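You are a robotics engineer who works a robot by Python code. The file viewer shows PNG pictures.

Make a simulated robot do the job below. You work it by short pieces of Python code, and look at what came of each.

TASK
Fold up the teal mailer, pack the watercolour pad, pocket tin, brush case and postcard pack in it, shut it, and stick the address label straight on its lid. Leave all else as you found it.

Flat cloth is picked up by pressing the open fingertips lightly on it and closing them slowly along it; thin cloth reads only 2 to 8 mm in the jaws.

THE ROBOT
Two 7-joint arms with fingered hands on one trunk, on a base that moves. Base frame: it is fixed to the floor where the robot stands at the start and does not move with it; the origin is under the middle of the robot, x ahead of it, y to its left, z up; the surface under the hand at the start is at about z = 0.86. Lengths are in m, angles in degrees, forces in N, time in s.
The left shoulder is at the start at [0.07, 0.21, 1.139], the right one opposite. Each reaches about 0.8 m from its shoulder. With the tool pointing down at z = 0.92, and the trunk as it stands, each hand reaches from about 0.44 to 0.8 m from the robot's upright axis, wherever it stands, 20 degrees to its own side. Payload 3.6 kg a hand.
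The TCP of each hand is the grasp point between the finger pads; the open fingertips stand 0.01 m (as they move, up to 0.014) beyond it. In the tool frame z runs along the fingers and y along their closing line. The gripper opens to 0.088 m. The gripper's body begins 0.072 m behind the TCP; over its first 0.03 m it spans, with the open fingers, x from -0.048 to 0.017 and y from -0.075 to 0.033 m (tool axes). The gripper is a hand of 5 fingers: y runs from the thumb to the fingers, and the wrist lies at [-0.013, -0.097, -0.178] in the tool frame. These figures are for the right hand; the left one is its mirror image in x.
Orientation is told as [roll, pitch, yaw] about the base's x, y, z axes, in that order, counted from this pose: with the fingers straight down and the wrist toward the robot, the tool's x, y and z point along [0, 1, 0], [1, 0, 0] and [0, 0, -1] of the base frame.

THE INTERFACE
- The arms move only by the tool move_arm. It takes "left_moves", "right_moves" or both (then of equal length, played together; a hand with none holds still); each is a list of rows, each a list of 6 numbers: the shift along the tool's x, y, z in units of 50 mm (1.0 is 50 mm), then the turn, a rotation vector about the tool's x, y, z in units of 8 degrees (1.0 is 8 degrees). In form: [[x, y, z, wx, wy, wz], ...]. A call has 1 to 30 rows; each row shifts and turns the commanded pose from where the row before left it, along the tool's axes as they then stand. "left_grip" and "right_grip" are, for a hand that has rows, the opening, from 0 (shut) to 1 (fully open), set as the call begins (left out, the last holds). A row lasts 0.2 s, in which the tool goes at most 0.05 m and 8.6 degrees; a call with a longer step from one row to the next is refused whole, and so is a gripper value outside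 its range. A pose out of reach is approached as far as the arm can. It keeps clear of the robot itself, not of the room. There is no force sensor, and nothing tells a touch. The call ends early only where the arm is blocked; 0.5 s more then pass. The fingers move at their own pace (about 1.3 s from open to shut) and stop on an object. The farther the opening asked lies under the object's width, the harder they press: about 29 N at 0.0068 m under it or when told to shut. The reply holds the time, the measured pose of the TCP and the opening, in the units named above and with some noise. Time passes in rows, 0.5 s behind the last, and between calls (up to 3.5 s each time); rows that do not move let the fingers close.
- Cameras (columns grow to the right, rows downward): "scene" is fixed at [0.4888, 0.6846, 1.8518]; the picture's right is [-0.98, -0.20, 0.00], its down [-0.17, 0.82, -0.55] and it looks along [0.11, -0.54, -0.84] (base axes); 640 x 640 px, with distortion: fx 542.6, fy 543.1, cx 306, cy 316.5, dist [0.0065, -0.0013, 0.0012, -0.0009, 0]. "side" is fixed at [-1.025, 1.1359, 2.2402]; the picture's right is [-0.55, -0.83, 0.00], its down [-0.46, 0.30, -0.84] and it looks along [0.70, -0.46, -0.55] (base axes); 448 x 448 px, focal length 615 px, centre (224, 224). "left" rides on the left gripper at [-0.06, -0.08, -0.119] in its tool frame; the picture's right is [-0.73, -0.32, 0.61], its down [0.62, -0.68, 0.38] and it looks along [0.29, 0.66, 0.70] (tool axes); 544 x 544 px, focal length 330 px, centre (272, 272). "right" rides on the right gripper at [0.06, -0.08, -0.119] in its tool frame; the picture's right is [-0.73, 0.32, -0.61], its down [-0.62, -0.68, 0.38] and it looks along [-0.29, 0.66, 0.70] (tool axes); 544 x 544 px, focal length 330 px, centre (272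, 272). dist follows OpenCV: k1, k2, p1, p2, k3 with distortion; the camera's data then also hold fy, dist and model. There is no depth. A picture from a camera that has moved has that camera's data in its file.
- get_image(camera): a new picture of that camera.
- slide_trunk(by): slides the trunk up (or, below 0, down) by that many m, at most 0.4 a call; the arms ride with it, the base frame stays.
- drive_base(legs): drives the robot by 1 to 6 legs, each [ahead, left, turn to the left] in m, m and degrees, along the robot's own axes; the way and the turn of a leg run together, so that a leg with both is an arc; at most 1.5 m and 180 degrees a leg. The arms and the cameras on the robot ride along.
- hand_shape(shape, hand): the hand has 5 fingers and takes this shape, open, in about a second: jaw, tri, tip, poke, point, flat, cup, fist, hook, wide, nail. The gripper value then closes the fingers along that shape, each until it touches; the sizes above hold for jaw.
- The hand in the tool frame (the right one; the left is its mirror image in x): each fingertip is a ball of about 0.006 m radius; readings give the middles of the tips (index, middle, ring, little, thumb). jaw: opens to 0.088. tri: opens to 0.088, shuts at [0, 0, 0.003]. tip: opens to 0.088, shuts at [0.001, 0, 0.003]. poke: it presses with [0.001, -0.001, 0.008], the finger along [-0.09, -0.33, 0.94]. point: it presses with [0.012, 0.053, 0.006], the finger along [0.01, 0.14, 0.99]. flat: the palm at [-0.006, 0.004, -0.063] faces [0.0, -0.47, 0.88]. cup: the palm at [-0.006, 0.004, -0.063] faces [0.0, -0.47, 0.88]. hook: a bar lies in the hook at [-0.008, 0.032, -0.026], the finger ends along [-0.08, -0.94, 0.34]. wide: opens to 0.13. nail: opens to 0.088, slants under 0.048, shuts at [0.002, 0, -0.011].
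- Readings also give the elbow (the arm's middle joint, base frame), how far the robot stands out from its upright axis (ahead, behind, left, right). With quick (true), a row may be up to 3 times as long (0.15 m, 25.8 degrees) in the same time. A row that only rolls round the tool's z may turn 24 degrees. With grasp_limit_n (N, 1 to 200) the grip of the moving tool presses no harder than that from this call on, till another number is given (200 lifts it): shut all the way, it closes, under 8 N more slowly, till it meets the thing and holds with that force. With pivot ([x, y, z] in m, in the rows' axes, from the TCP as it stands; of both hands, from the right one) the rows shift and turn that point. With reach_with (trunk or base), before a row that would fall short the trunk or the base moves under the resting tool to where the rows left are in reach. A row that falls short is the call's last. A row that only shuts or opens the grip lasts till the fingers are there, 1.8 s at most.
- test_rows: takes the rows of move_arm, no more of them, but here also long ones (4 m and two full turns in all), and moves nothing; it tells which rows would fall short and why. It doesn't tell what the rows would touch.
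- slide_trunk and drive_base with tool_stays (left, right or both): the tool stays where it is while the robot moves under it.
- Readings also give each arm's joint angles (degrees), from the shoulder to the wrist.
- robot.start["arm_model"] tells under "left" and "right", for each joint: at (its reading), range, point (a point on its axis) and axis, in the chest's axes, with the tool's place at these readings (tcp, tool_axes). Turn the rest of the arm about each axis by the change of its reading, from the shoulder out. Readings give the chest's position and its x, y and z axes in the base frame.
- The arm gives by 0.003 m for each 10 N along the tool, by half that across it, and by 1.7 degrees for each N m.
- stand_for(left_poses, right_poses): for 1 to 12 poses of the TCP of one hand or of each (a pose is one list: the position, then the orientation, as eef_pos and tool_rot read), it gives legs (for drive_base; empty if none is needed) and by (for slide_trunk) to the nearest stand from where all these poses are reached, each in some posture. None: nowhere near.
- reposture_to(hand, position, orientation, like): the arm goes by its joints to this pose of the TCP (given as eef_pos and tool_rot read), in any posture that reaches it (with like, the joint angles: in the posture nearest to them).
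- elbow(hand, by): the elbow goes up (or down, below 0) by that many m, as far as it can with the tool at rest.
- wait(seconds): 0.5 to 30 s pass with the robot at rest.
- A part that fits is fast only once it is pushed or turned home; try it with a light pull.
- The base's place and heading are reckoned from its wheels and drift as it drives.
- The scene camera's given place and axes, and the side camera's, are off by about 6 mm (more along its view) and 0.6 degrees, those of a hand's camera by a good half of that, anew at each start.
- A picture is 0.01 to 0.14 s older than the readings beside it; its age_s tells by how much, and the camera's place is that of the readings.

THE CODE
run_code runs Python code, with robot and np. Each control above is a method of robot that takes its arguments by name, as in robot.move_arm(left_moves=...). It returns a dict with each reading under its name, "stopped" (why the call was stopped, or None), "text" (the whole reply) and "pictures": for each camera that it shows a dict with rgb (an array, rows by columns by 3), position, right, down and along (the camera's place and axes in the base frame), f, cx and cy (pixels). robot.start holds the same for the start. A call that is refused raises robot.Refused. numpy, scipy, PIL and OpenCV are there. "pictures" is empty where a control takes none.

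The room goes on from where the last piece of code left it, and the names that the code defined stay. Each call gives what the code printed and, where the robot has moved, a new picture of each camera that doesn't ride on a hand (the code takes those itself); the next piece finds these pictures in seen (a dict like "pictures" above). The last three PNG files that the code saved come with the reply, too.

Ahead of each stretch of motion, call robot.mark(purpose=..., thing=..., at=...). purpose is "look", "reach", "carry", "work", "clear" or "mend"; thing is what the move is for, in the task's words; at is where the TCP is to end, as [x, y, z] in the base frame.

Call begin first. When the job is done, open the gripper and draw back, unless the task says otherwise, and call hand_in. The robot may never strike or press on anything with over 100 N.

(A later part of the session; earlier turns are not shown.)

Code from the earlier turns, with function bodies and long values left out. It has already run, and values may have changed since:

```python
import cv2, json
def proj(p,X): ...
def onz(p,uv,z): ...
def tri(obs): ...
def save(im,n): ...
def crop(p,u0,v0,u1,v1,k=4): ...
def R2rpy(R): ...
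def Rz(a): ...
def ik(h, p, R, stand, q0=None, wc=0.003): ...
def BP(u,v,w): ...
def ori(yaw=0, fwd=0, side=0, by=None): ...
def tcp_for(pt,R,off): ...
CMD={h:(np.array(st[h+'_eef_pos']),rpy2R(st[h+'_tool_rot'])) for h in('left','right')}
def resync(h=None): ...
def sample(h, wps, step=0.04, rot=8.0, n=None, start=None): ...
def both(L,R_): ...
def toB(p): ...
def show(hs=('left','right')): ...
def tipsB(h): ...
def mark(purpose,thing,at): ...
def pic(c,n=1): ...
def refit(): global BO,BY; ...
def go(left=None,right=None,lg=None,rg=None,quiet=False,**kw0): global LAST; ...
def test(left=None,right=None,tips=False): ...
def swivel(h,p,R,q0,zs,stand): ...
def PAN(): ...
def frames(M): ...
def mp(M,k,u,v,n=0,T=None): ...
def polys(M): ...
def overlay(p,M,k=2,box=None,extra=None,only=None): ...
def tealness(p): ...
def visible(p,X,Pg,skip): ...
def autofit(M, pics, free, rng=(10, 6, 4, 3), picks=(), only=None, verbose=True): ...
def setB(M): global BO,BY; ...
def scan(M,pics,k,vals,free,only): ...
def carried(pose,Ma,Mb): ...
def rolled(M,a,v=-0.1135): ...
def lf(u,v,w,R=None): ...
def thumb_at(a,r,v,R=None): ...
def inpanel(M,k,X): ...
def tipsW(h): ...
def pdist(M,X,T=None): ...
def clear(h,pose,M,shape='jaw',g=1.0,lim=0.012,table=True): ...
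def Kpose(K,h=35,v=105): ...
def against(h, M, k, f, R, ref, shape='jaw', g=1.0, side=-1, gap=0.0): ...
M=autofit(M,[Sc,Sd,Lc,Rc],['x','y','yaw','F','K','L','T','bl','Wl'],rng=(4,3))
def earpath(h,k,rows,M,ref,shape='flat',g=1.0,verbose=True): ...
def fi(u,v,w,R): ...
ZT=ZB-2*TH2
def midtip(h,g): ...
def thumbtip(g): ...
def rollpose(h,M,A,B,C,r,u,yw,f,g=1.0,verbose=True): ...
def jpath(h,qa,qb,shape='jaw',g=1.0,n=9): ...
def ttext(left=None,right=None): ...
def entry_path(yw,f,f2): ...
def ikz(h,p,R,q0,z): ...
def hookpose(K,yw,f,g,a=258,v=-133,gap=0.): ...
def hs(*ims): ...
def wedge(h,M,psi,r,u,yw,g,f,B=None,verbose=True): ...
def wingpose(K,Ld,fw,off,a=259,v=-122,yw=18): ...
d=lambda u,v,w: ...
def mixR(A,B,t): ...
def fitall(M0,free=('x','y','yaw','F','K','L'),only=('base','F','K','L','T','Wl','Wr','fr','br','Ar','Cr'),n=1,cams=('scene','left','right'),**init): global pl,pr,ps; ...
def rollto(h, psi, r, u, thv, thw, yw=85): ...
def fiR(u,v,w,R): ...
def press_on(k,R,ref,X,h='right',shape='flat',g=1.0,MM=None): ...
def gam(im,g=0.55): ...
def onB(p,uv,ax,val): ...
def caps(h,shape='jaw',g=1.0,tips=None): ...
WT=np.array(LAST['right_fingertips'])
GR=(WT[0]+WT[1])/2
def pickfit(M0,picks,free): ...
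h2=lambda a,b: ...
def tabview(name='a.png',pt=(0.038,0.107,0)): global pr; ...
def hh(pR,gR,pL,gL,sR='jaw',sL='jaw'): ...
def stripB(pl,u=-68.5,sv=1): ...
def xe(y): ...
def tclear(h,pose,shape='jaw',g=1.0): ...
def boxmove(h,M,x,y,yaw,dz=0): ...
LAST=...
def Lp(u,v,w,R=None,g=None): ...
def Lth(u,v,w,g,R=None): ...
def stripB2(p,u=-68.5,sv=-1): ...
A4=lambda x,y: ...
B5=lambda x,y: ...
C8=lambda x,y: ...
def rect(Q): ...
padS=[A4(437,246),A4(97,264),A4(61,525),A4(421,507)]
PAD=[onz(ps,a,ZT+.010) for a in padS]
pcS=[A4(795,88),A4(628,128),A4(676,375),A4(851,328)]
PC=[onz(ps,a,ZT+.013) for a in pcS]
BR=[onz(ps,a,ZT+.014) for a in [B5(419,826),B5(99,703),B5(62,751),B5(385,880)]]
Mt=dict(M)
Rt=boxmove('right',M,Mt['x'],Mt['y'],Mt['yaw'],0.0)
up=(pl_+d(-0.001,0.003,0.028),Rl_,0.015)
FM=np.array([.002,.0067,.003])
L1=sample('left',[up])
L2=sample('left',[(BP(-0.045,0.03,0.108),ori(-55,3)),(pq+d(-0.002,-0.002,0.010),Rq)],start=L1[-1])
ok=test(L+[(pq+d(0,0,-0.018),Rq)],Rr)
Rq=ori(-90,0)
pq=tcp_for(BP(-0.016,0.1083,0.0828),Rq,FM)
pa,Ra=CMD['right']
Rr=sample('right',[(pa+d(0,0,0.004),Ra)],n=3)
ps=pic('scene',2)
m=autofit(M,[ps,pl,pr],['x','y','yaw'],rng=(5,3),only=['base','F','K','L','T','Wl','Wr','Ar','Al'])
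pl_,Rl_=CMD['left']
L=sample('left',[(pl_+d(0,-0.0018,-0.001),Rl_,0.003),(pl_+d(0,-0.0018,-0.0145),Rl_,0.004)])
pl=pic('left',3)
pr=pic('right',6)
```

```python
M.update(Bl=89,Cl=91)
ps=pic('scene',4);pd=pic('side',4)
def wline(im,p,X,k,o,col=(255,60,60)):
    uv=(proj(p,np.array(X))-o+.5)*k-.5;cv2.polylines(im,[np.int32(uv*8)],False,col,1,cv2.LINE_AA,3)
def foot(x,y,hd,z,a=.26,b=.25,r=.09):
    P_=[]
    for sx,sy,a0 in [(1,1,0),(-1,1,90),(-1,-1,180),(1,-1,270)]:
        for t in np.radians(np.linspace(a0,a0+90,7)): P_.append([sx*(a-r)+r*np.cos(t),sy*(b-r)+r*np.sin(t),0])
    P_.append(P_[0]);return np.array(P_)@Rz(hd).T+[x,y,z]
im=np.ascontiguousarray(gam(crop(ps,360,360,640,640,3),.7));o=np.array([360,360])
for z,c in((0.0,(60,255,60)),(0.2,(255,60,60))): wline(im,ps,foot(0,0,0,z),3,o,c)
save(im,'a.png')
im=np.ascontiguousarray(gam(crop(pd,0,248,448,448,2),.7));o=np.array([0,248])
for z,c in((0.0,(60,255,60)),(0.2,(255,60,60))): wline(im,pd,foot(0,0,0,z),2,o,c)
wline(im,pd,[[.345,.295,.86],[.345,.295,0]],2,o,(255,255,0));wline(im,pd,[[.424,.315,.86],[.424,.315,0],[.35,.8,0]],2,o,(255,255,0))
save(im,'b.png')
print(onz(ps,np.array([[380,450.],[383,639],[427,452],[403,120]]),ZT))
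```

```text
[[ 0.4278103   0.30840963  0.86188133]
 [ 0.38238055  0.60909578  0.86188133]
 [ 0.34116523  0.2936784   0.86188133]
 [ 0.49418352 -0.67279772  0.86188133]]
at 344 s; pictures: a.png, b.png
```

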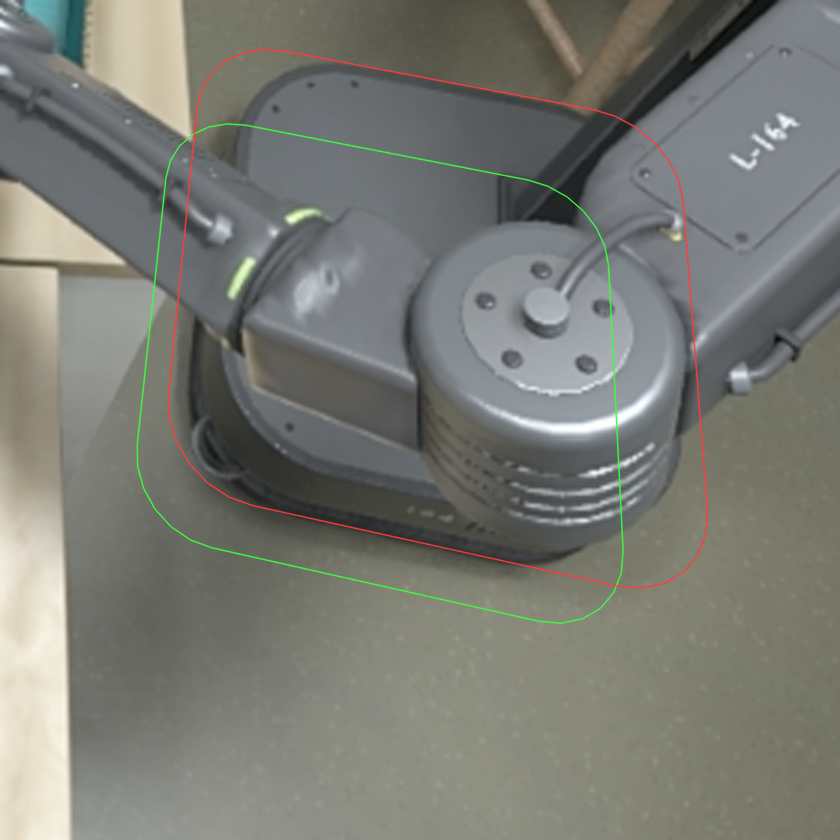

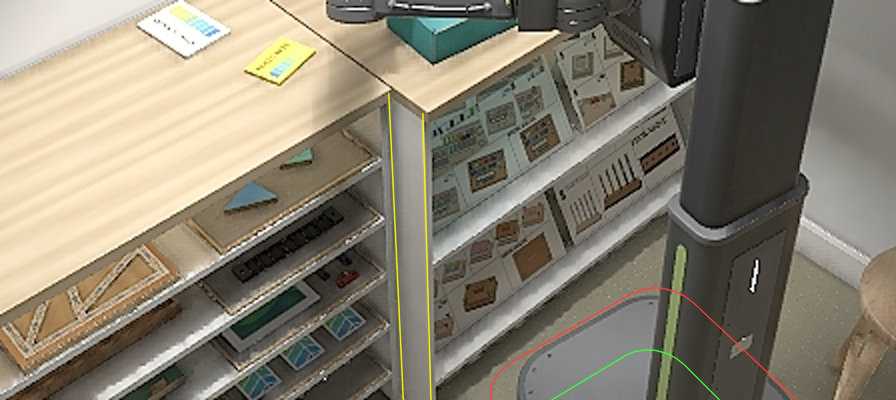

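```python
q3=lambda x,y:[360+(x+.5)/3-.5,360+(y+.5)/3-.5]
for z in (0.0,0.05,0.1): print(z,np.round(onz(ps,np.array([q3(193,330),q3(188,405),q3(200,462),q3(255,508),q3(400,538),q3(540,560)]),z)[:,:2],3).tolist())
for z in (0.15,0.2,0.25): print(z,np.round(onz(ps,np.array([q3(235,150),q3(262,95),q3(335,66),q3(560,112),q3(222,350),q3(250,440),q3(320,482)]),z)[:,:2],3).tolist())
def oriW(yaw,fwd=0,side=0): return ori(yaw,fwd,side,by=0)
padc=np.array([0.7854,0.5402,ZT+0.002]);pa_=14.8
q0=np.array(LAST['left_joint angles'])
for st in [(0.10,0.40,0,1.14),(0.11,0.40,-10,1.14),(0.12,0.39,-20,1.14),(0.12,0.39,-20,1.2),(0.12,0.39,-20,1.24),(0.13,0.37,-30,1.2),(0.13,0.37,-30,1.24)]:
    F_=foot(*st[:3],0,a=.225,b=.21,r=.11);n_=F_[:,:2]@[.988,.156];t_=F_[:,:2]@[-.156,.988]
    D=np.minimum(.47-n_,np.where(t_<.238,.387-n_,np.hypot(np.maximum(.387-n_,0),t_-.238)))
    r=ik('left',padc,oriW(pa_-90),st,q0);r2=ik('left',BP(0.005,0,0.01),ori(0,0),st,r[0])
    print(st,'gap %.3f'%D.min(),'pad',np.round(r[0]),'%.4f'%r[1],'box',np.round(r2[0]),'%.4f'%r2[1],np.round(r2[3],2))
print(robot.stand_for(left_poses=[[*map(float,padc),*map(float,R2rpy(oriW(pa_-90)))]])['text'])
print(WT,GR)
```

```text
0.0 [[0.211, 0.02], [0.208, 0.106], [0.19, 0.164], [0.127, 0.2], [-0.027, 0.198], [-0.173, 0.189]]
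0.05 [[0.218, 0.038], [0.216, 0.121], [0.198, 0.178], [0.137, 0.213], [-0.013, 0.211], [-0.155, 0.202]]
0.1 [[0.226, 0.056], [0.224, 0.137], [0.206, 0.192], [0.147, 0.226], [0.001, 0.224], [-0.137, 0.215]]
0.15 [[0.206, -0.141], [0.181, -0.216], [0.1, -0.271], [-0.153, -0.267], [0.202, 0.088], [0.167, 0.174], [0.095, 0.2]]
0.2 [[0.215, -0.117], [0.19, -0.189], [0.112, -0.243], [-0.134, -0.239], [0.211, 0.106], [0.177, 0.189], [0.107, 0.215]]
0.25 [[0.223, -0.093], [0.199, -0.163], [0.124, -0.215], [-0.115, -0.211], [0.219, 0.123], [0.186, 0.204], [0.119, 0.229]]
(0.1, 0.4, 0, 1.14) gap 0.021 pad [ 79.   8. -77.  12. 113. -71. -80.] 0.0134 box [ 78. -23. -97.  71.  43. -81. 101.] 0.0632 [ 0.33  0.06 -0.06]
(0.11, 0.4, -10, 1.14) gap 0.036 pad [ 77.  37. -84.  48. 117. -63. -65.] 0.0001 box [  91.  -23. -109.   69.   62.  -81.  112.] 0.0170 [ 0.34  0.07 -0.  ]
(0.12, 0.39, -20, 1.14) gap 0.032 pad [ 72.  60. -80.  67. 116. -59. -60.] 0.0000 box [ 106.  -19. -124.   80.   80.  -74.  126.] 0.0002 [0.34 0.09 0.06]
(0.12, 0.39, -20, 1.2) gap 0.032 pad [ 61.  55. -71.  60. 113. -57. -65.] 0.0000 box [  94.  -19. -125.   75.   70.  -75.  127.] 0.0002 [0.35 0.09 0.01]
(0.12, 0.39, -20, 1.24) gap 0.032 pad [ 55.  51. -66.  54. 111. -56. -70.] 0.0000 box [  86.  -19. -124.   70.   63.  -76.  126.] 0.0002 [ 0.35  0.09 -0.04]
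(0.13, 0.37, -30, 1.2) gap 0.022 pad [ 34.  73. -46.  72. 114. -55. -66.] 0.0000 box [ 102.   -9. -132.   93.   73.  -72.  141.] 0.0001 [0.36 0.14 0.05]
(0.13, 0.37, -30, 1.24) gap 0.022 pad [ 30.  67. -42.  66. 112. -55. -70.] 0.0000 box [  95.   -9. -132.   88.   68.  -73.  141.] 0.0001 [0.37 0.14 0.01]
legs: [[0.075, 0.525, 0.0], [0.0, 0.0, -60.0]]
by: -0.2
[[ 0.0042  0.0696 -0.0117]
 [-0.0089  0.0711 -0.0106]
 [-0.0227  0.0712 -0.0152]
 [-0.0383  0.065  -0.0311]
 [ 0.0002 -0.0709 -0.0126]] [-0.00235  0.07035 -0.01115]
at 344 s; pictures: scene, side
```

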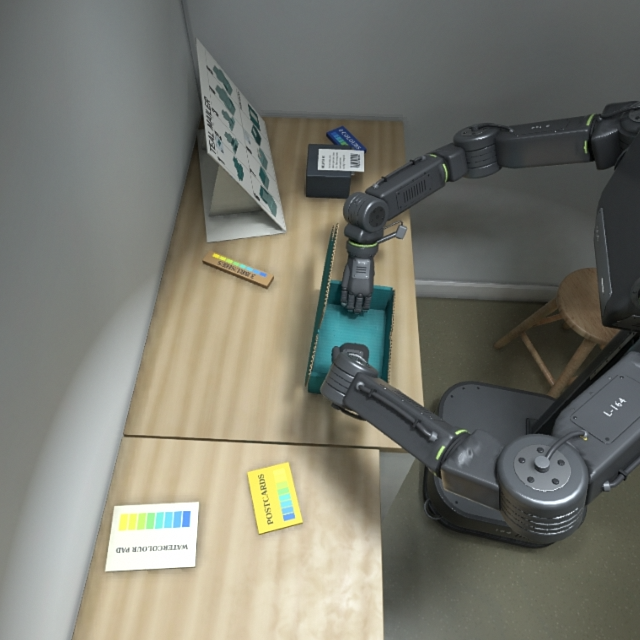

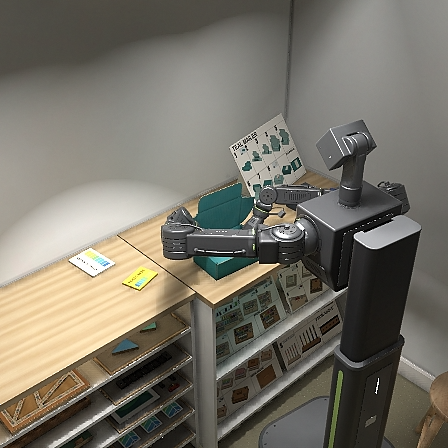

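```python
S1=(0.108,0.392,-20.0)
def toR(p,st): return Rz(st[2]).T@(np.array(p)-[st[0],st[1],0])
def fromR(p,st): return Rz(st[2])@np.array(p)+[st[0],st[1],0]
hov=padc+Rz(pa_)@np.array([-0.05,0.01,0.135]);pL=toR(hov,S1);RL=oriW(pa_-90-S1[2]);print(pL)
pl_,Rl_=CMD['left'];pa,Ra=CMD['right']
L=sample('left',[(pl_+d(0,0,0.03),Rl_,0.02),(pl_+d(-0.015,0.05,0.055),ori(-82,0)),(pL,RL)])
pR=np.array([0.39,-0.38,1.07]);RR=oriW(35,0)
Rr=sample('right',[(pa+d(0,0,0.04),Ra,0.025),(pa+d(-0.008,-0.004,0.085),ori(88,-2),0.03),(pa+d(-0.06,-0.10,0.125),ori(65,0)),(pR,RR)])
print(len(L),len(Rr))
for a in Rr[:7]: print(np.round(toB(a[0])*1000),clear('right',a,M,'jaw',.4,lim=.015))
print([clear('left',b,M,'jaw',.03,lim=.03) for b in L],clear('left',L[-1],M,'wide',1,lim=.06))
# sweep during the drive
th=np.radians(S1[2]);V=lambda t:np.array([[np.sin(t)/t,-(1-np.cos(t))/t],[(1-np.cos(t))/t,np.sin(t)/t]])
leg=np.linalg.solve(V(th),np.array(S1[:2]));print(leg)
for s in (.2,.4,.6,.8,1):
    xy=V(th*s)@(leg*s);st=(xy[0],xy[1],S1[2]*s)
    F_=foot(*st,0,a=.228,b=.225,r=.11);n_=F_[:,:2]@[.988,.156];t_=F_[:,:2]@[-.156,.988]
    F_=np.array([F_[i]+(F_[i+1]-F_[i])*t for i in range(len(F_)-1) for t in np.linspace(0,1,8)]);n_=F_[:,:2]@[.988,.156];t_=F_[:,:2]@[-.156,.988]
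    D=np.minimum(.47-n_,np.where(t_<.238,.384-n_,np.hypot(np.maximum(.384-n_,0),t_-.238)))
    print(np.round(st,3),'gap %.3f'%D.min(),np.round(fromR(pL,st),3),np.round(fromR(pR,st),3),clear('right',(fromR(pR,st),Rz(st[2])@RR),M,'jaw',1,lim=.06),clear('left',(fromR(pL,st),Rz(st[2])@RL),M,'wide',1,lim=.06))
print(test(L,Rr))
```

```text
[0.5390958  0.35062271 0.99888133]
6 14
[ -13. -112.   47.] fr:index 14, Ar:thumb 15, Cr:index 11
[ -14. -112.   71.] fr:index 14, Br:index 12, Cr:index 10
[ -19. -115.   99.] 
[ -32. -136.  117.] 
[ -49. -167.  129.] 
[ -65. -198.  142.] 
[ -79. -231.  152.] 
['Wl:palm 30, bl:ring 26, fl:index 15, Al:middle 10, Bl:middle 9, Cl:middle 9', 'Al:index 28, Bl:index 28', '', 'Wl:littleP 25', '', ''] Wl:index 9
[0.03848424 0.40686111]
[ 0.011  0.081 -4.   ] gap 0.110 [0.573 0.393 0.999] [ 0.373 -0.325  1.07 ]  Wl:index 56
[ 0.027  0.161 -8.   ] gap 0.076 [0.609 0.433 0.999] [ 0.36  -0.269  1.07 ]  
[  0.048   0.24  -12.   ] gap 0.048 [0.649 0.471 0.999] [ 0.351 -0.213  1.07 ]  
[  0.076   0.317 -16.   ] gap 0.034 [0.69  0.505 0.999] [ 0.346 -0.156  1.07 ]  
[  0.108   0.392 -20.   ] gap 0.026 [0.735 0.537 0.999] [ 0.345 -0.098  1.07 ]  
True
at 344 s; pictures: scene, side
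```

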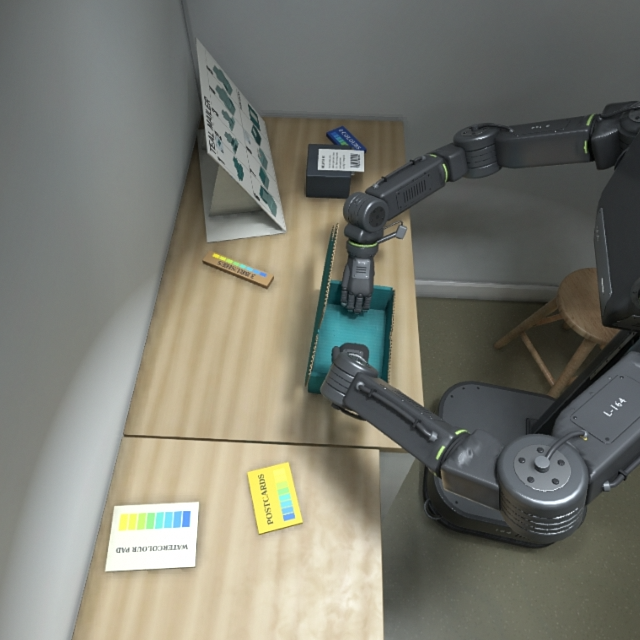

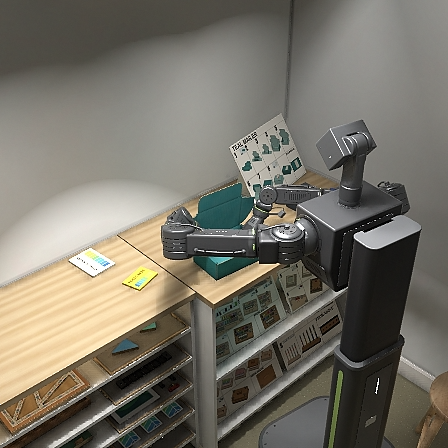

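```python
S1=(0.100,0.395,-20.0)
hov=padc+Rz(pa_)@np.array([-0.055,0.02,0.135]);pL=toR(hov,S1)
Rr=sample('right',[(pa+d(0,0,0.04),Ra,0.025),(pa+d(-0.008,-0.004,0.085),ori(88,-2),0.03),(pa+d(-0.06,-0.10,0.125),ori(65,0),0.048),(pR,RR,0.048)])
L=sample('left',[(pl_+d(0,0,0.03),Rl_,0.02),(pl_+d(-0.018,0.06,0.055),ori(-82,0)),(pL,RL)],n=len(Rr)-2)
print(ik('left',padc,oriW(pa_-90),S1+(1.238,),q0)[:2],[clear('left',b,M,'jaw',.03,lim=.02) for b in L])
if test(L,Rr):
    mark('clear','teal mailer',pL)
    go(L,Rr,quiet=True,grasp_limit_n=200);show()
    ps=pic('scene',3);pl=pic('left',2);pr=pic('right',2)
    m=autofit(M,[ps,pl,pr],['x','y','yaw','F','K','L'],rng=(4,3),only=['base','F','K','L','T','Wl','Wr','Ar','Al'])
    PS0,PL0,PR0=ps,pl,pr
    save(crop(pl,0,0,544,544,2),'b.png');save(crop(pr,0,0,544,544,2),'c.png');save(overlay(ps,m,4,(280,210,420,410)),'a.png')
```

```text
(array([ 58.82489471,  45.55401828, -67.6070329 ,  43.88185999,
       112.55022364, -59.13377832, -74.29189747]), np.float64(3.864183815530908e-05)) ['bl:ring 20, fl:index 9, Al:index 4, Bl:middle 2, Cl:middle 2', 'fl:index 20, Al:middle 15, Bl:middle 14, Cl:middle 14', '', '', '', '', '', '', '', '']
left B [ 33.7 251.5 133.6] err mm [ 0.9 -0.1 -1.6] deg [-0.2  0.2 -0.1] w 0.0015 q [97, 68, -111, 83, 125, -51, -55]
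right B [-159.9 -471.2  205. ] err mm [ 0.3  2.6 -1.3] deg [ 0.2 -0.2  0.2] w 0.0349 q [54, 106, -59, 122, 109, -46, -22]
t 348.4 chest [0.0026, -0.0002, 1.2377] stopped None
{'x': np.float64(0.5204), 'y': np.float64(0.103), 'yaw': np.float64(4.1), 'F': np.float64(86.8), 'K': np.float64(88.1), 'L': np.float64(9.0)} n {'base': 73, 'F': 74, 'K': 19, 'L': 56, 'T': 22, 'Wl': 31, 'Al': 69, 'Wr': 42, 'Ar': 56} med 0.43
at 348 s; pictures: scene, side, b.png, c.png, a.png
```

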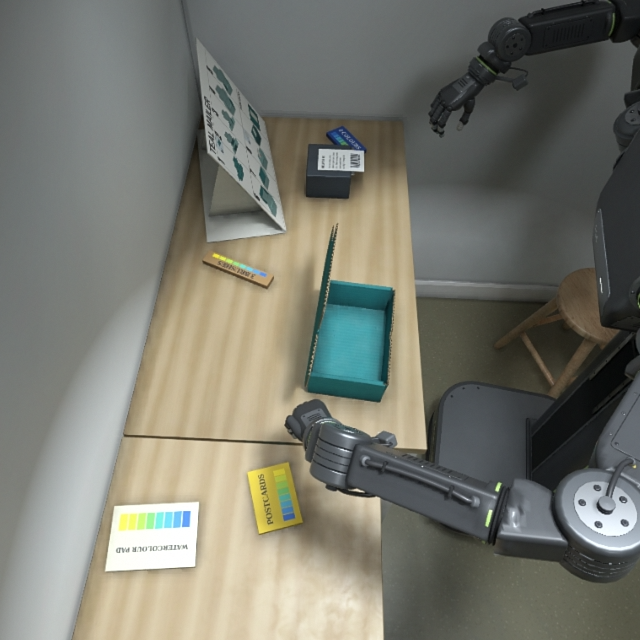

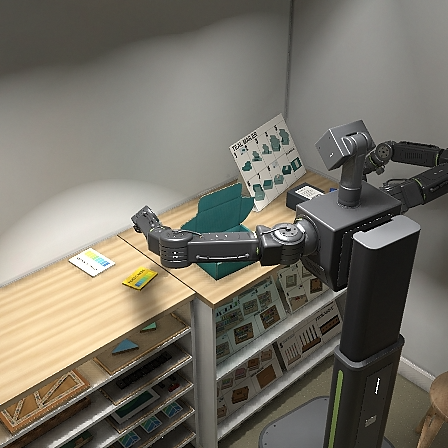

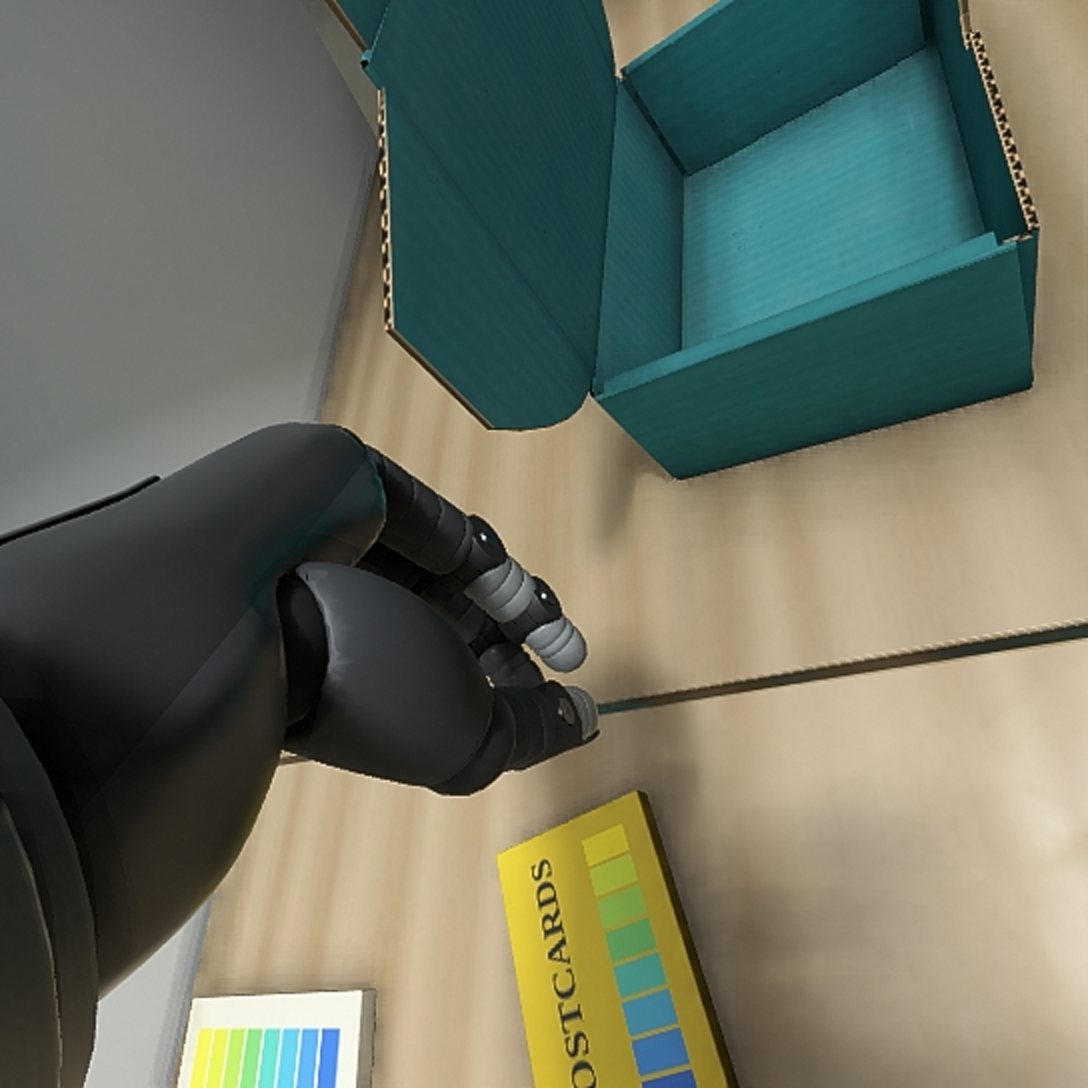

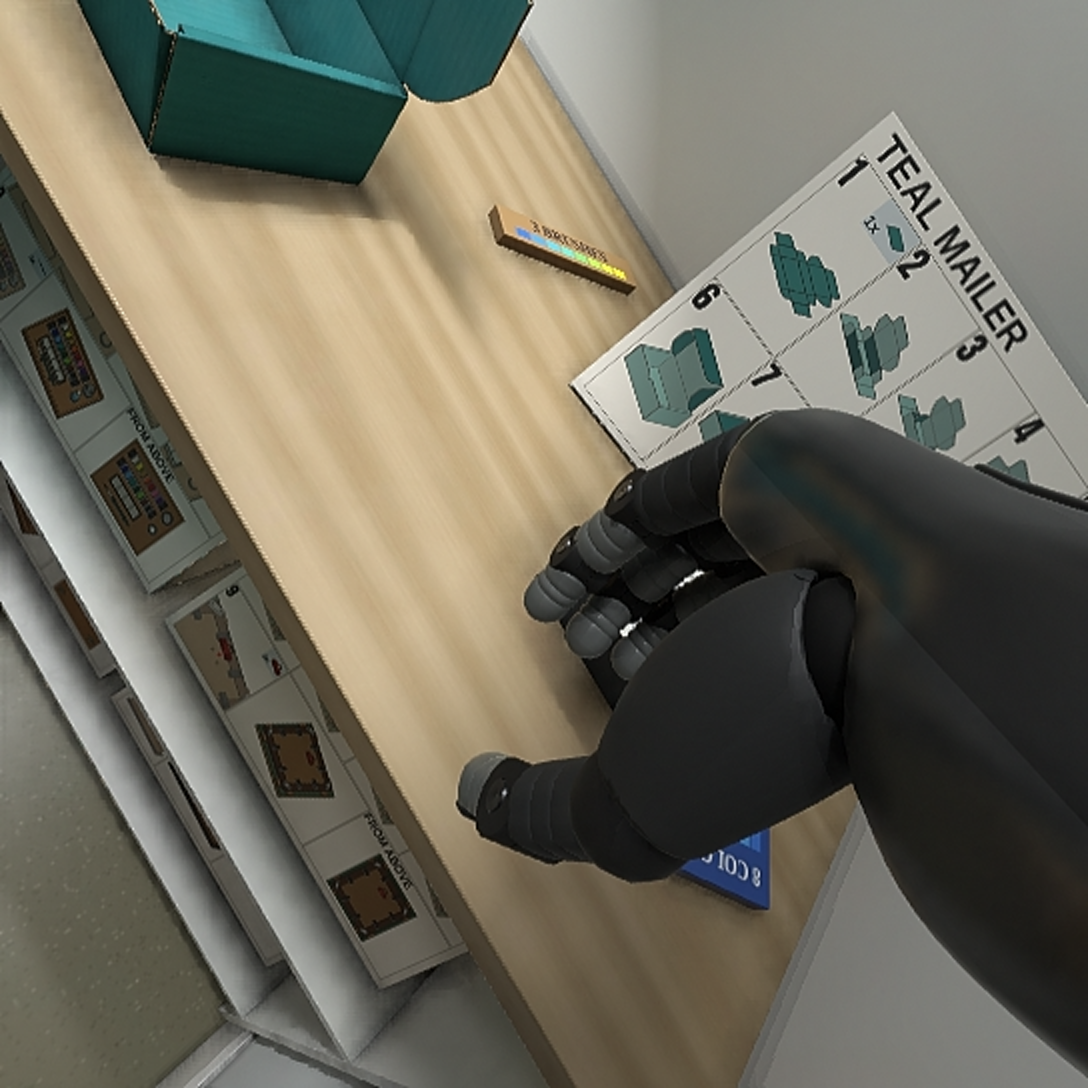

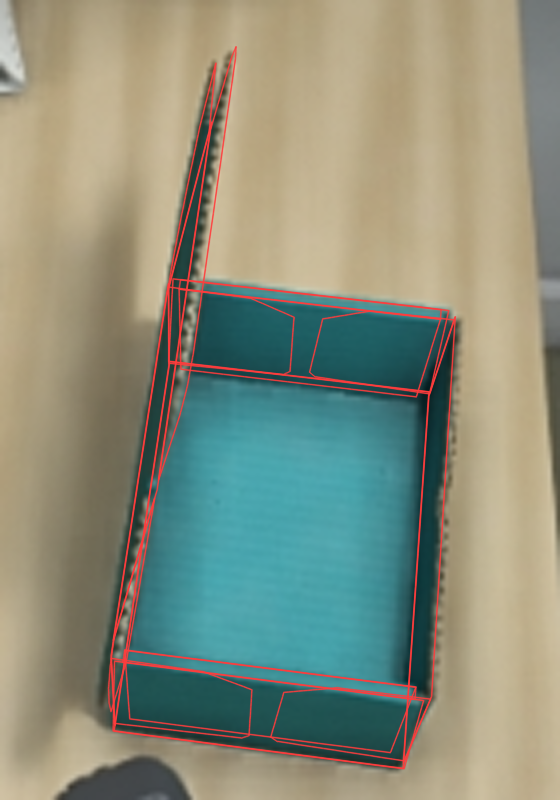

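```python
M.update(m);setB(M);M0=dict(M)
save(gam(crop(PR0,235,95,325,155,12),.8),'a.png');save(np.vstack([crop(PL0,240,385,370,445,8),crop(PL0,80,484,210,544,8)]),'b.png');save(gam(crop(PR0,330,405,400,465,14),.7),'c.png')
print('stand',tri([(PS0,B5(482,608)),(PR0,h2(569,385))]),tri([(PS0,B5(88,215)),(PR0,h2(893,112))]),onz(PS0,B5(87,660),ZT))
```

```text
stand (array([ 0.72353657, -0.18399817,  0.86437889]), [array([0.2, 0.3]), array([0.6, 0. ])]) (array([ 0.86547139, -0.12741645,  1.12413103]), [array([-0.1, -0.4]), array([-0.5,  0.1])]) [ 0.90181676 -0.11451342  0.86188133]
at 348 s; pictures: a.png, b.png, c.png
```

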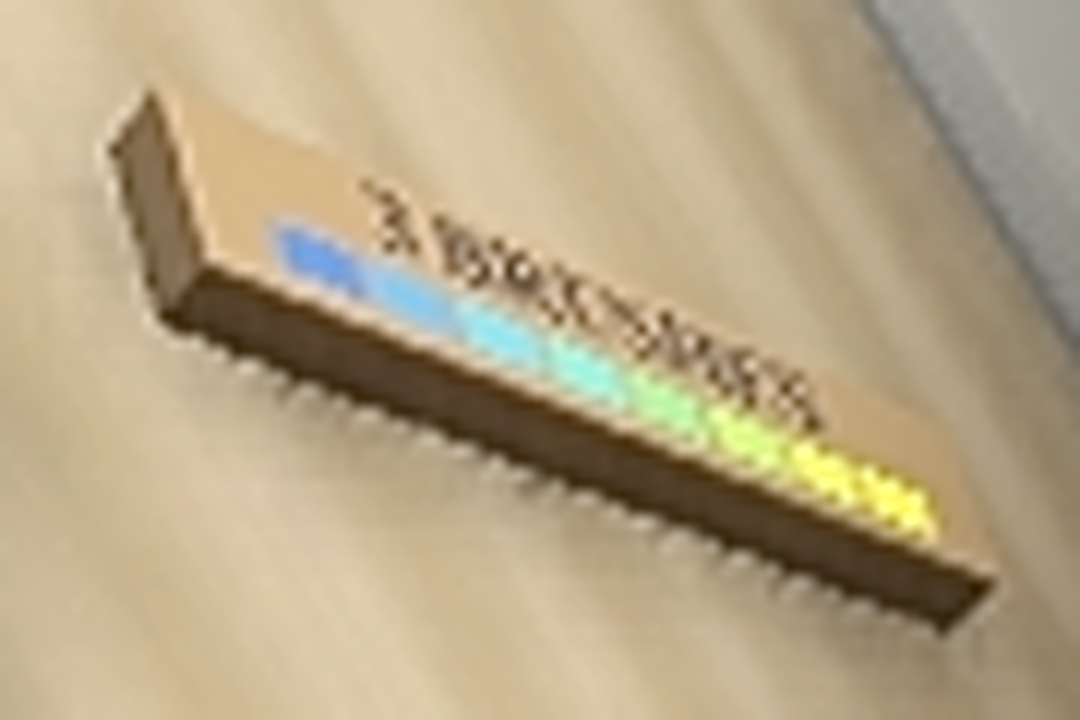

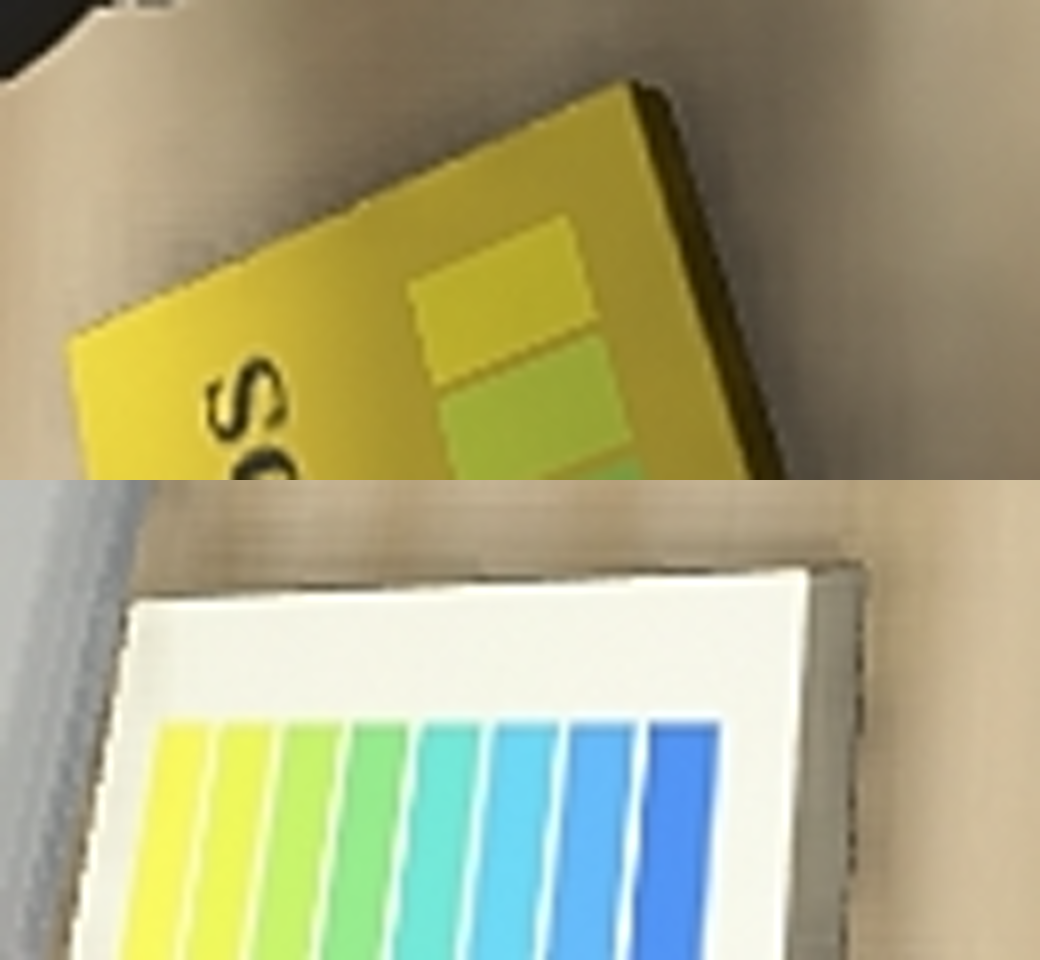

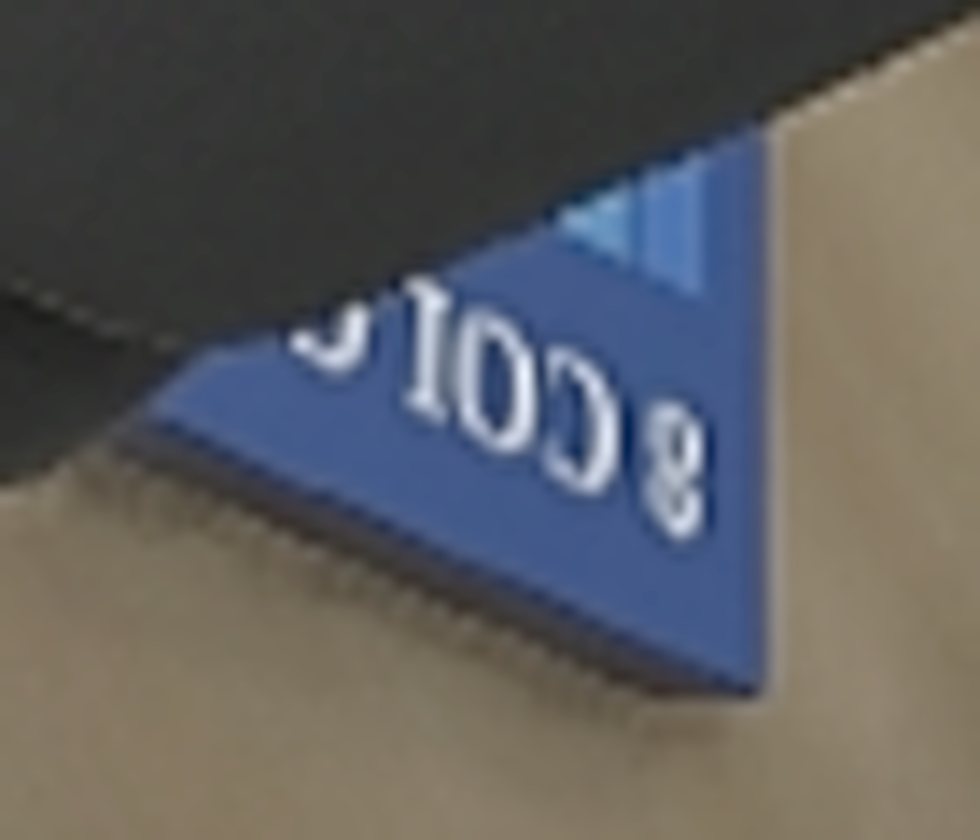

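```python
cz=lambda o,k:(lambda x,y:np.array([o[0]+(x+.5)/k-.5,o[1]+(y+.5)/k-.5]))
f1=cz((235,95),12);f2=cz((240,385),8);f3=lambda x,y:cz((80,484),8)(x,y-480);f4=cz((330,405),14)
def height(p,top,bot):
    X=onz(p,bot,ZT);zs=np.linspace(0,.04,401);e=[np.linalg.norm(proj(p,X+[0,0,z])-top) for z in zs];return np.round(X,4),zs[np.argmin(e)]
print('brush',height(PR0,f1(205,262),f1(165,325)),height(PR0,f1(1000,577),f1(943,636)),height(PR0,f1(155,88),f1(108,148)),tri([(PS0,B5(419,826)),(PR0,f1(205,262))]),tri([(PS0,B5(99,703)),(PR0,f1(1000,577))]))
print('postc',height(PL0,f2(628,82),f2(665,92)),tri([(PS0,pcS[0]),(PL0,f2(628,82))]),tri([(PS0,pcS[1]),(PL0,f2(68,345))]))
print('pad',height(PL0,f3(808,570),f3(866,566)),tri([(PS0,padS[0]),(PL0,f3(808,570))]),tri([(PS0,padS[1]),(PL0,f3(131,602))]))
print('tin',height(PR0,f4(768,695),f4(665,702)),tri([(PS0,B5(762,79)),(PR0,f4(768,695))]))
th=np.radians(S1[2]);leg=np.linalg.solve(V(th),np.array(S1[:2]))
mark('reach','watercolour pad',hov)
LAST=robot.drive_base(legs=[[float(leg[0]),float(leg[1]),S1[2]]]);print(LAST['text'][:300]);print(LAST['robot x, y, heading'],LAST['stopped'])
LAST=robot.hand_shape(shape='wide',hand='left');resync();show();print(np.round(np.array(LAST['left_fingertips'])*1000,1),LAST['left_eef_pos'],LAST['left_tool_rot'])
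pl=pic('left',3);pr=pic('right',2);ps=pic('scene',2)
im=overlay(pl,M,2,extra=PAD+PC);save(im,'b.png');save(overlay(pr,M,2,extra=BR),'c.png')
```

```text
brush (array([ 0.7207, -0.0411,  0.8619]), np.float64(0.0118)) (array([ 0.8797, -0.0827,  0.8619]), np.float64(0.0146)) (array([ 0.7269, -0.0093,  0.8619]), np.float64(0.012)) (array([ 0.71942051, -0.04128463,  0.87452524]), [array([0.1, 0.2]), array([0.3, 0. ])]) (array([ 0.88309819, -0.08027429,  0.87445036]), [array([0., 0.]), array([0., 0.])])
postc (array([0.589 , 0.3696, 0.8619]), np.float64(0.0078000000000000005)) (array([0.58980133, 0.3689238 , 0.86901615]), [array([0.1, 0.4]), array([-0.4, -0.8])]) (array([0.65953625, 0.4032203 , 0.86915285]), [array([0.1, 0.6]), array([-0.5, -1.2])])
pad (array([0.728 , 0.4729, 0.8619]), np.float64(0.0089)) (array([0.7270709 , 0.47151684, 0.87232109]), [array([0.1, 0.5]), array([-0.3, -0.9])]) (array([0.86955285, 0.50942697, 0.87260566]), [array([0.1, 0.4]), array([-0.1, -0.6])])
tin (array([ 0.6566, -0.5925,  0.8619]), np.float64(0.0119)) (array([ 0.65820276, -0.59321785,  0.87414142]), [array([0.1, 0.5]), array([1. , 0.3])])
time_s: 351.4
left_eef_pos: [0.7302, 0.5573, 0.9973]
left_tool_rot: [-0.3, 0.1, -75.1]
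left_width: 0.0015
left_shape: jaw
left_fingertips: [[-0.0052, 0.0081, 0.0037], [0.0082, 0.007, 0.0028], [0.0232, 0.0071, 0.0002], [0.0362, 0.0089, -0.0098], [0.0003, -0.0083, 0.0024]]
left_joint angles: [97.1, 67
[0.1018, 0.4075, -19.8] None
left B [240.3 438.4 136. ] err mm [0. 0. 0.] deg [0. 0. 0.] w 0.1253 q [97, 68, -111, 83, 125, -51, -55]
right B [-194.1 -171.5  204.6] err mm [0. 0. 0.] deg [0. 0. 0.] w 0.0349 q [54, 105, -59, 122, 109, -46, -22]
t 352.3 chest [0.1041, 0.4049, 1.239] stopped None
[[ -5.1  68.3 -11.2]
 [  9.3  67.   -8.4]
 [ 22.7  66.5 -11.8]
 [ 38.7  61.3 -26.7]
 [  0.8 -69.  -11.5]] [0.7289, 0.5574, 0.9997] [-0.3, 0.1, -75.1]
at 352 s; pictures: scene, side, b.png, c.png
```

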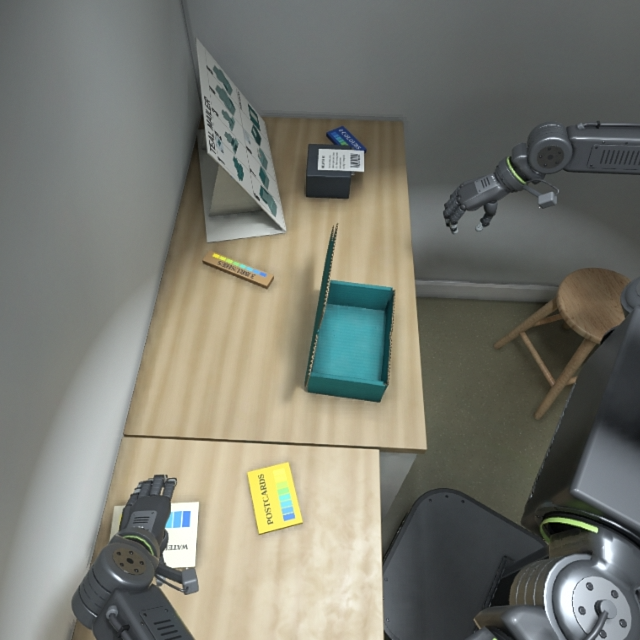

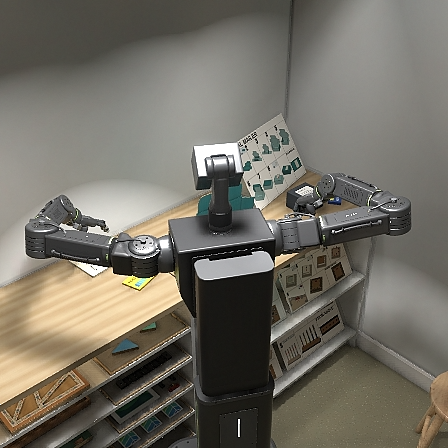

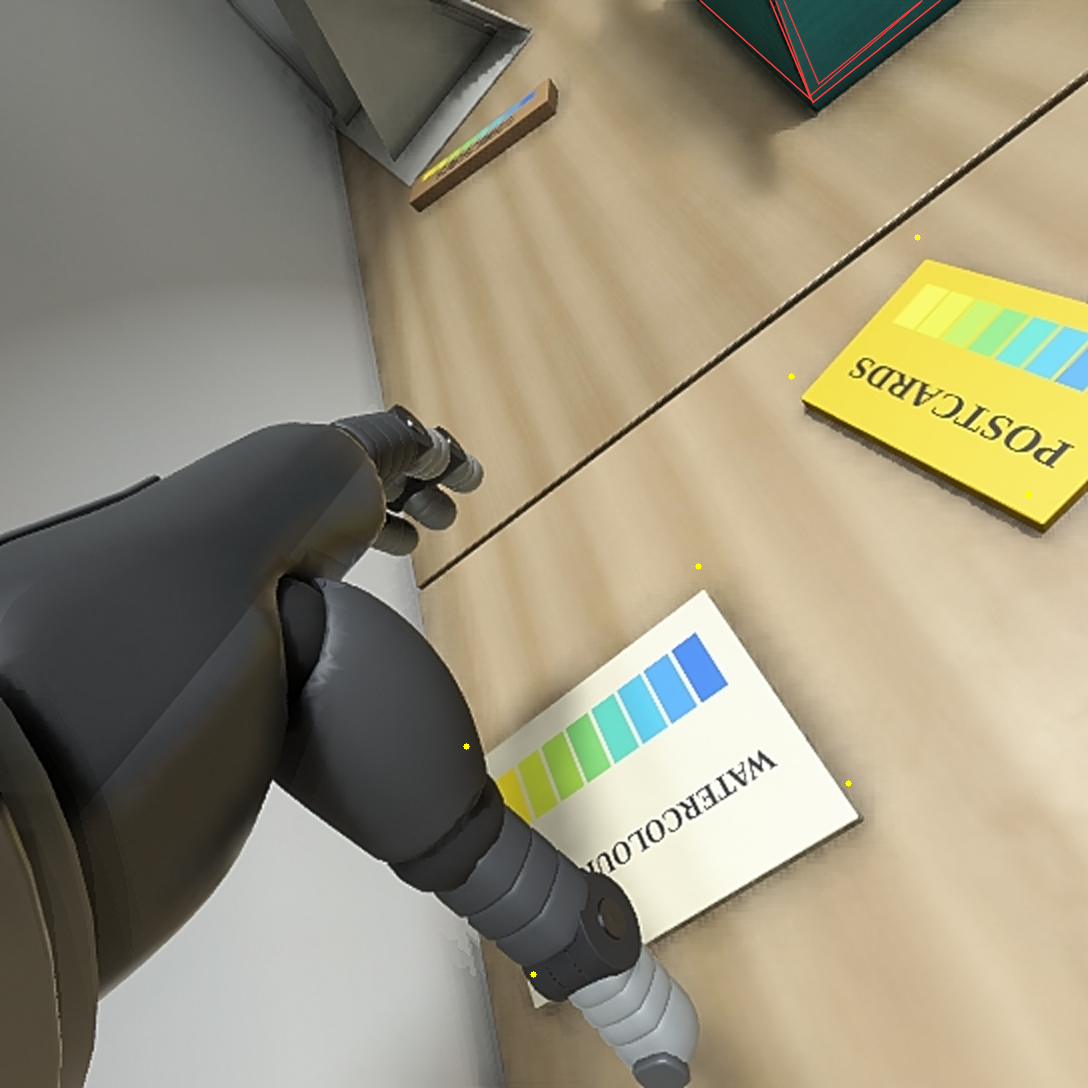

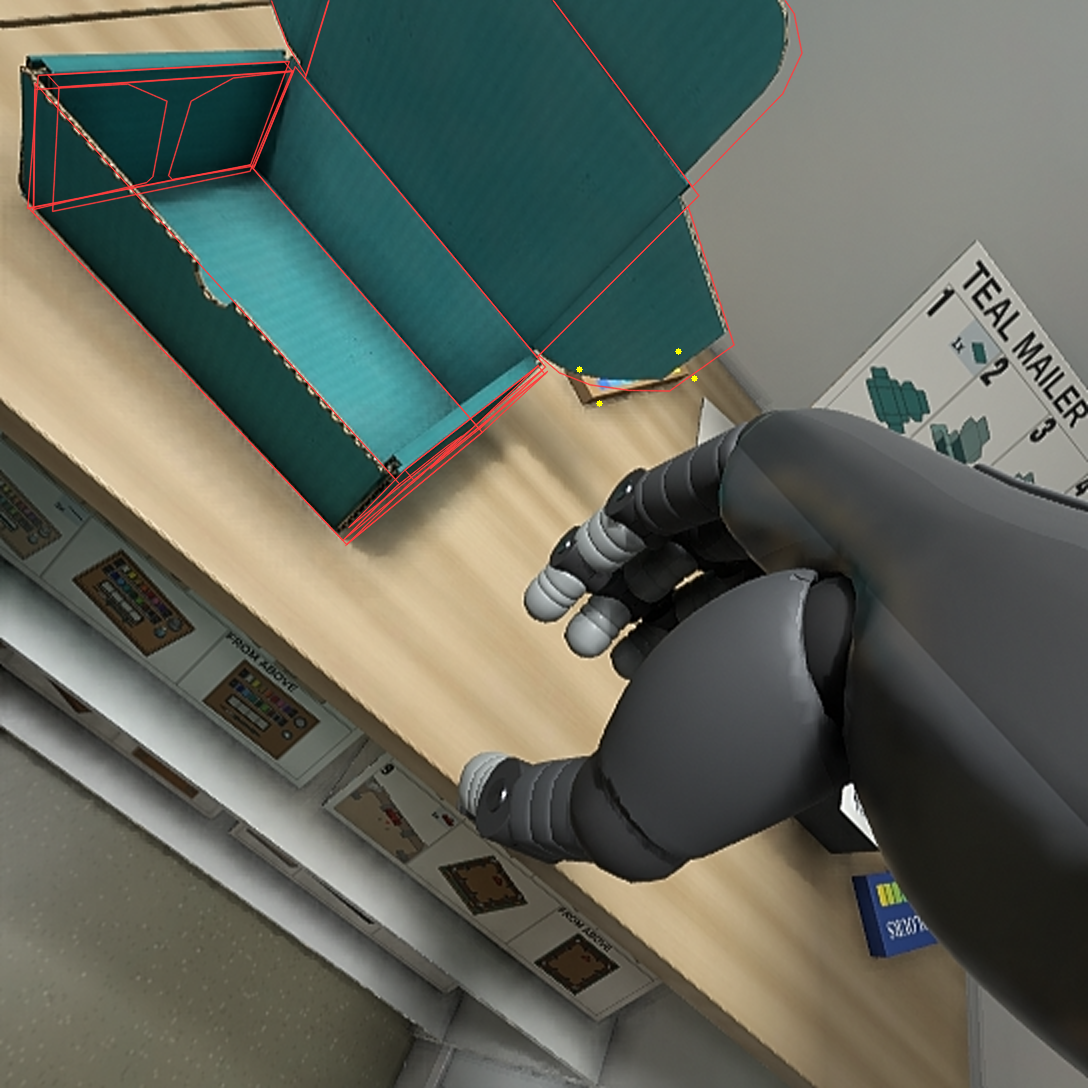

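```python
save(np.hstack([crop(pl,335,280,370,315,10),crop(pl,412,392,447,427,10),crop(pl,252,482,287,517,10)]),'a.png')
Q=[onz(pl,h2(*q),ZT+.0095) for q in [(705,590),(861,817),(535,1006)]];print(np.round(Q,4),np.linalg.norm(Q[1]-Q[0]),np.linalg.norm(Q[2]-Q[1]))
e1=(Q[2]-Q[1])/np.linalg.norm(Q[2]-Q[1]);e2=(Q[1]-Q[0])/np.linalg.norm(Q[1]-Q[0]);ang=(np.degrees(np.arctan2(e1[1],e1[0]))+np.degrees(np.arctan2(e2[1],e2[0]))-90)/2
cpad=(Q[0]+Q[1])/2+Rz(ang)@[0.0735,0,0];print(cpad,ang)
Rg=oriW(ang-90);pg=np.r_[cpad[:2],ZT+0.004]-Rg@[0.003,0,0]
L=sample('left',[(pg+[0,0,0.055],Rg),(pg+[0,0,0.022],Rg,0.025)])
if test(L+[(pg+[0,0,-0.005],Rg)],None):
    go(L,None,lg=0.93,quiet=True);show(['left']);print(np.round(np.array(LAST['left_fingertips'])*1000,1));print(np.round((tipsW('left')-np.r_[cpad[:2],ZT])@Rz(ang)*1000,1))
    pl=pic('left',3)
    PADo=[np.r_[cpad[:2],ZT+.0095]+Rz(ang)@[a*.0735,b*.0523,0] for a,b in[(-1,-1),(1,-1),(1,1),(-1,1)]]
    save(overlay(pl,M,2,extra=PADo+list(tipsW('left'))),'b.png')
```

```text
[[0.7282 0.4826 0.8714]
 [0.7013 0.5829 0.8714]
 [0.8445 0.6195 0.8714]] 0.10385244091910474 0.14785719717774284
[0.78584149 0.55138771 0.87138133] 14.696551333263294
left B [294.7 428.   22.4] err mm [ 1.   0.2 -1.8] deg [-0.1  0.1  0.3] w 0.1205 q [76, 51, -104, 52, 139, -49, -77]
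t 353.7 chest [0.1051, 0.4053, 1.2408] stopped None
[[ -4.8  66.2  -8.8]
 [  8.9  67.   -7. ]
 [ 22.7  66.5 -11.8]
 [ 37.7  61.8 -27.9]
 [  0.4 -67.   -7.8]]
[[ -6.4 -66.2  33.1]
 [  7.3 -66.9  31.3]
 [ 21.1 -66.3  36.1]
 [ 36.1 -61.5  52.2]
 [ -1.9  67.   31.9]]
at 354 s; pictures: scene, side, a.png, b.png
```

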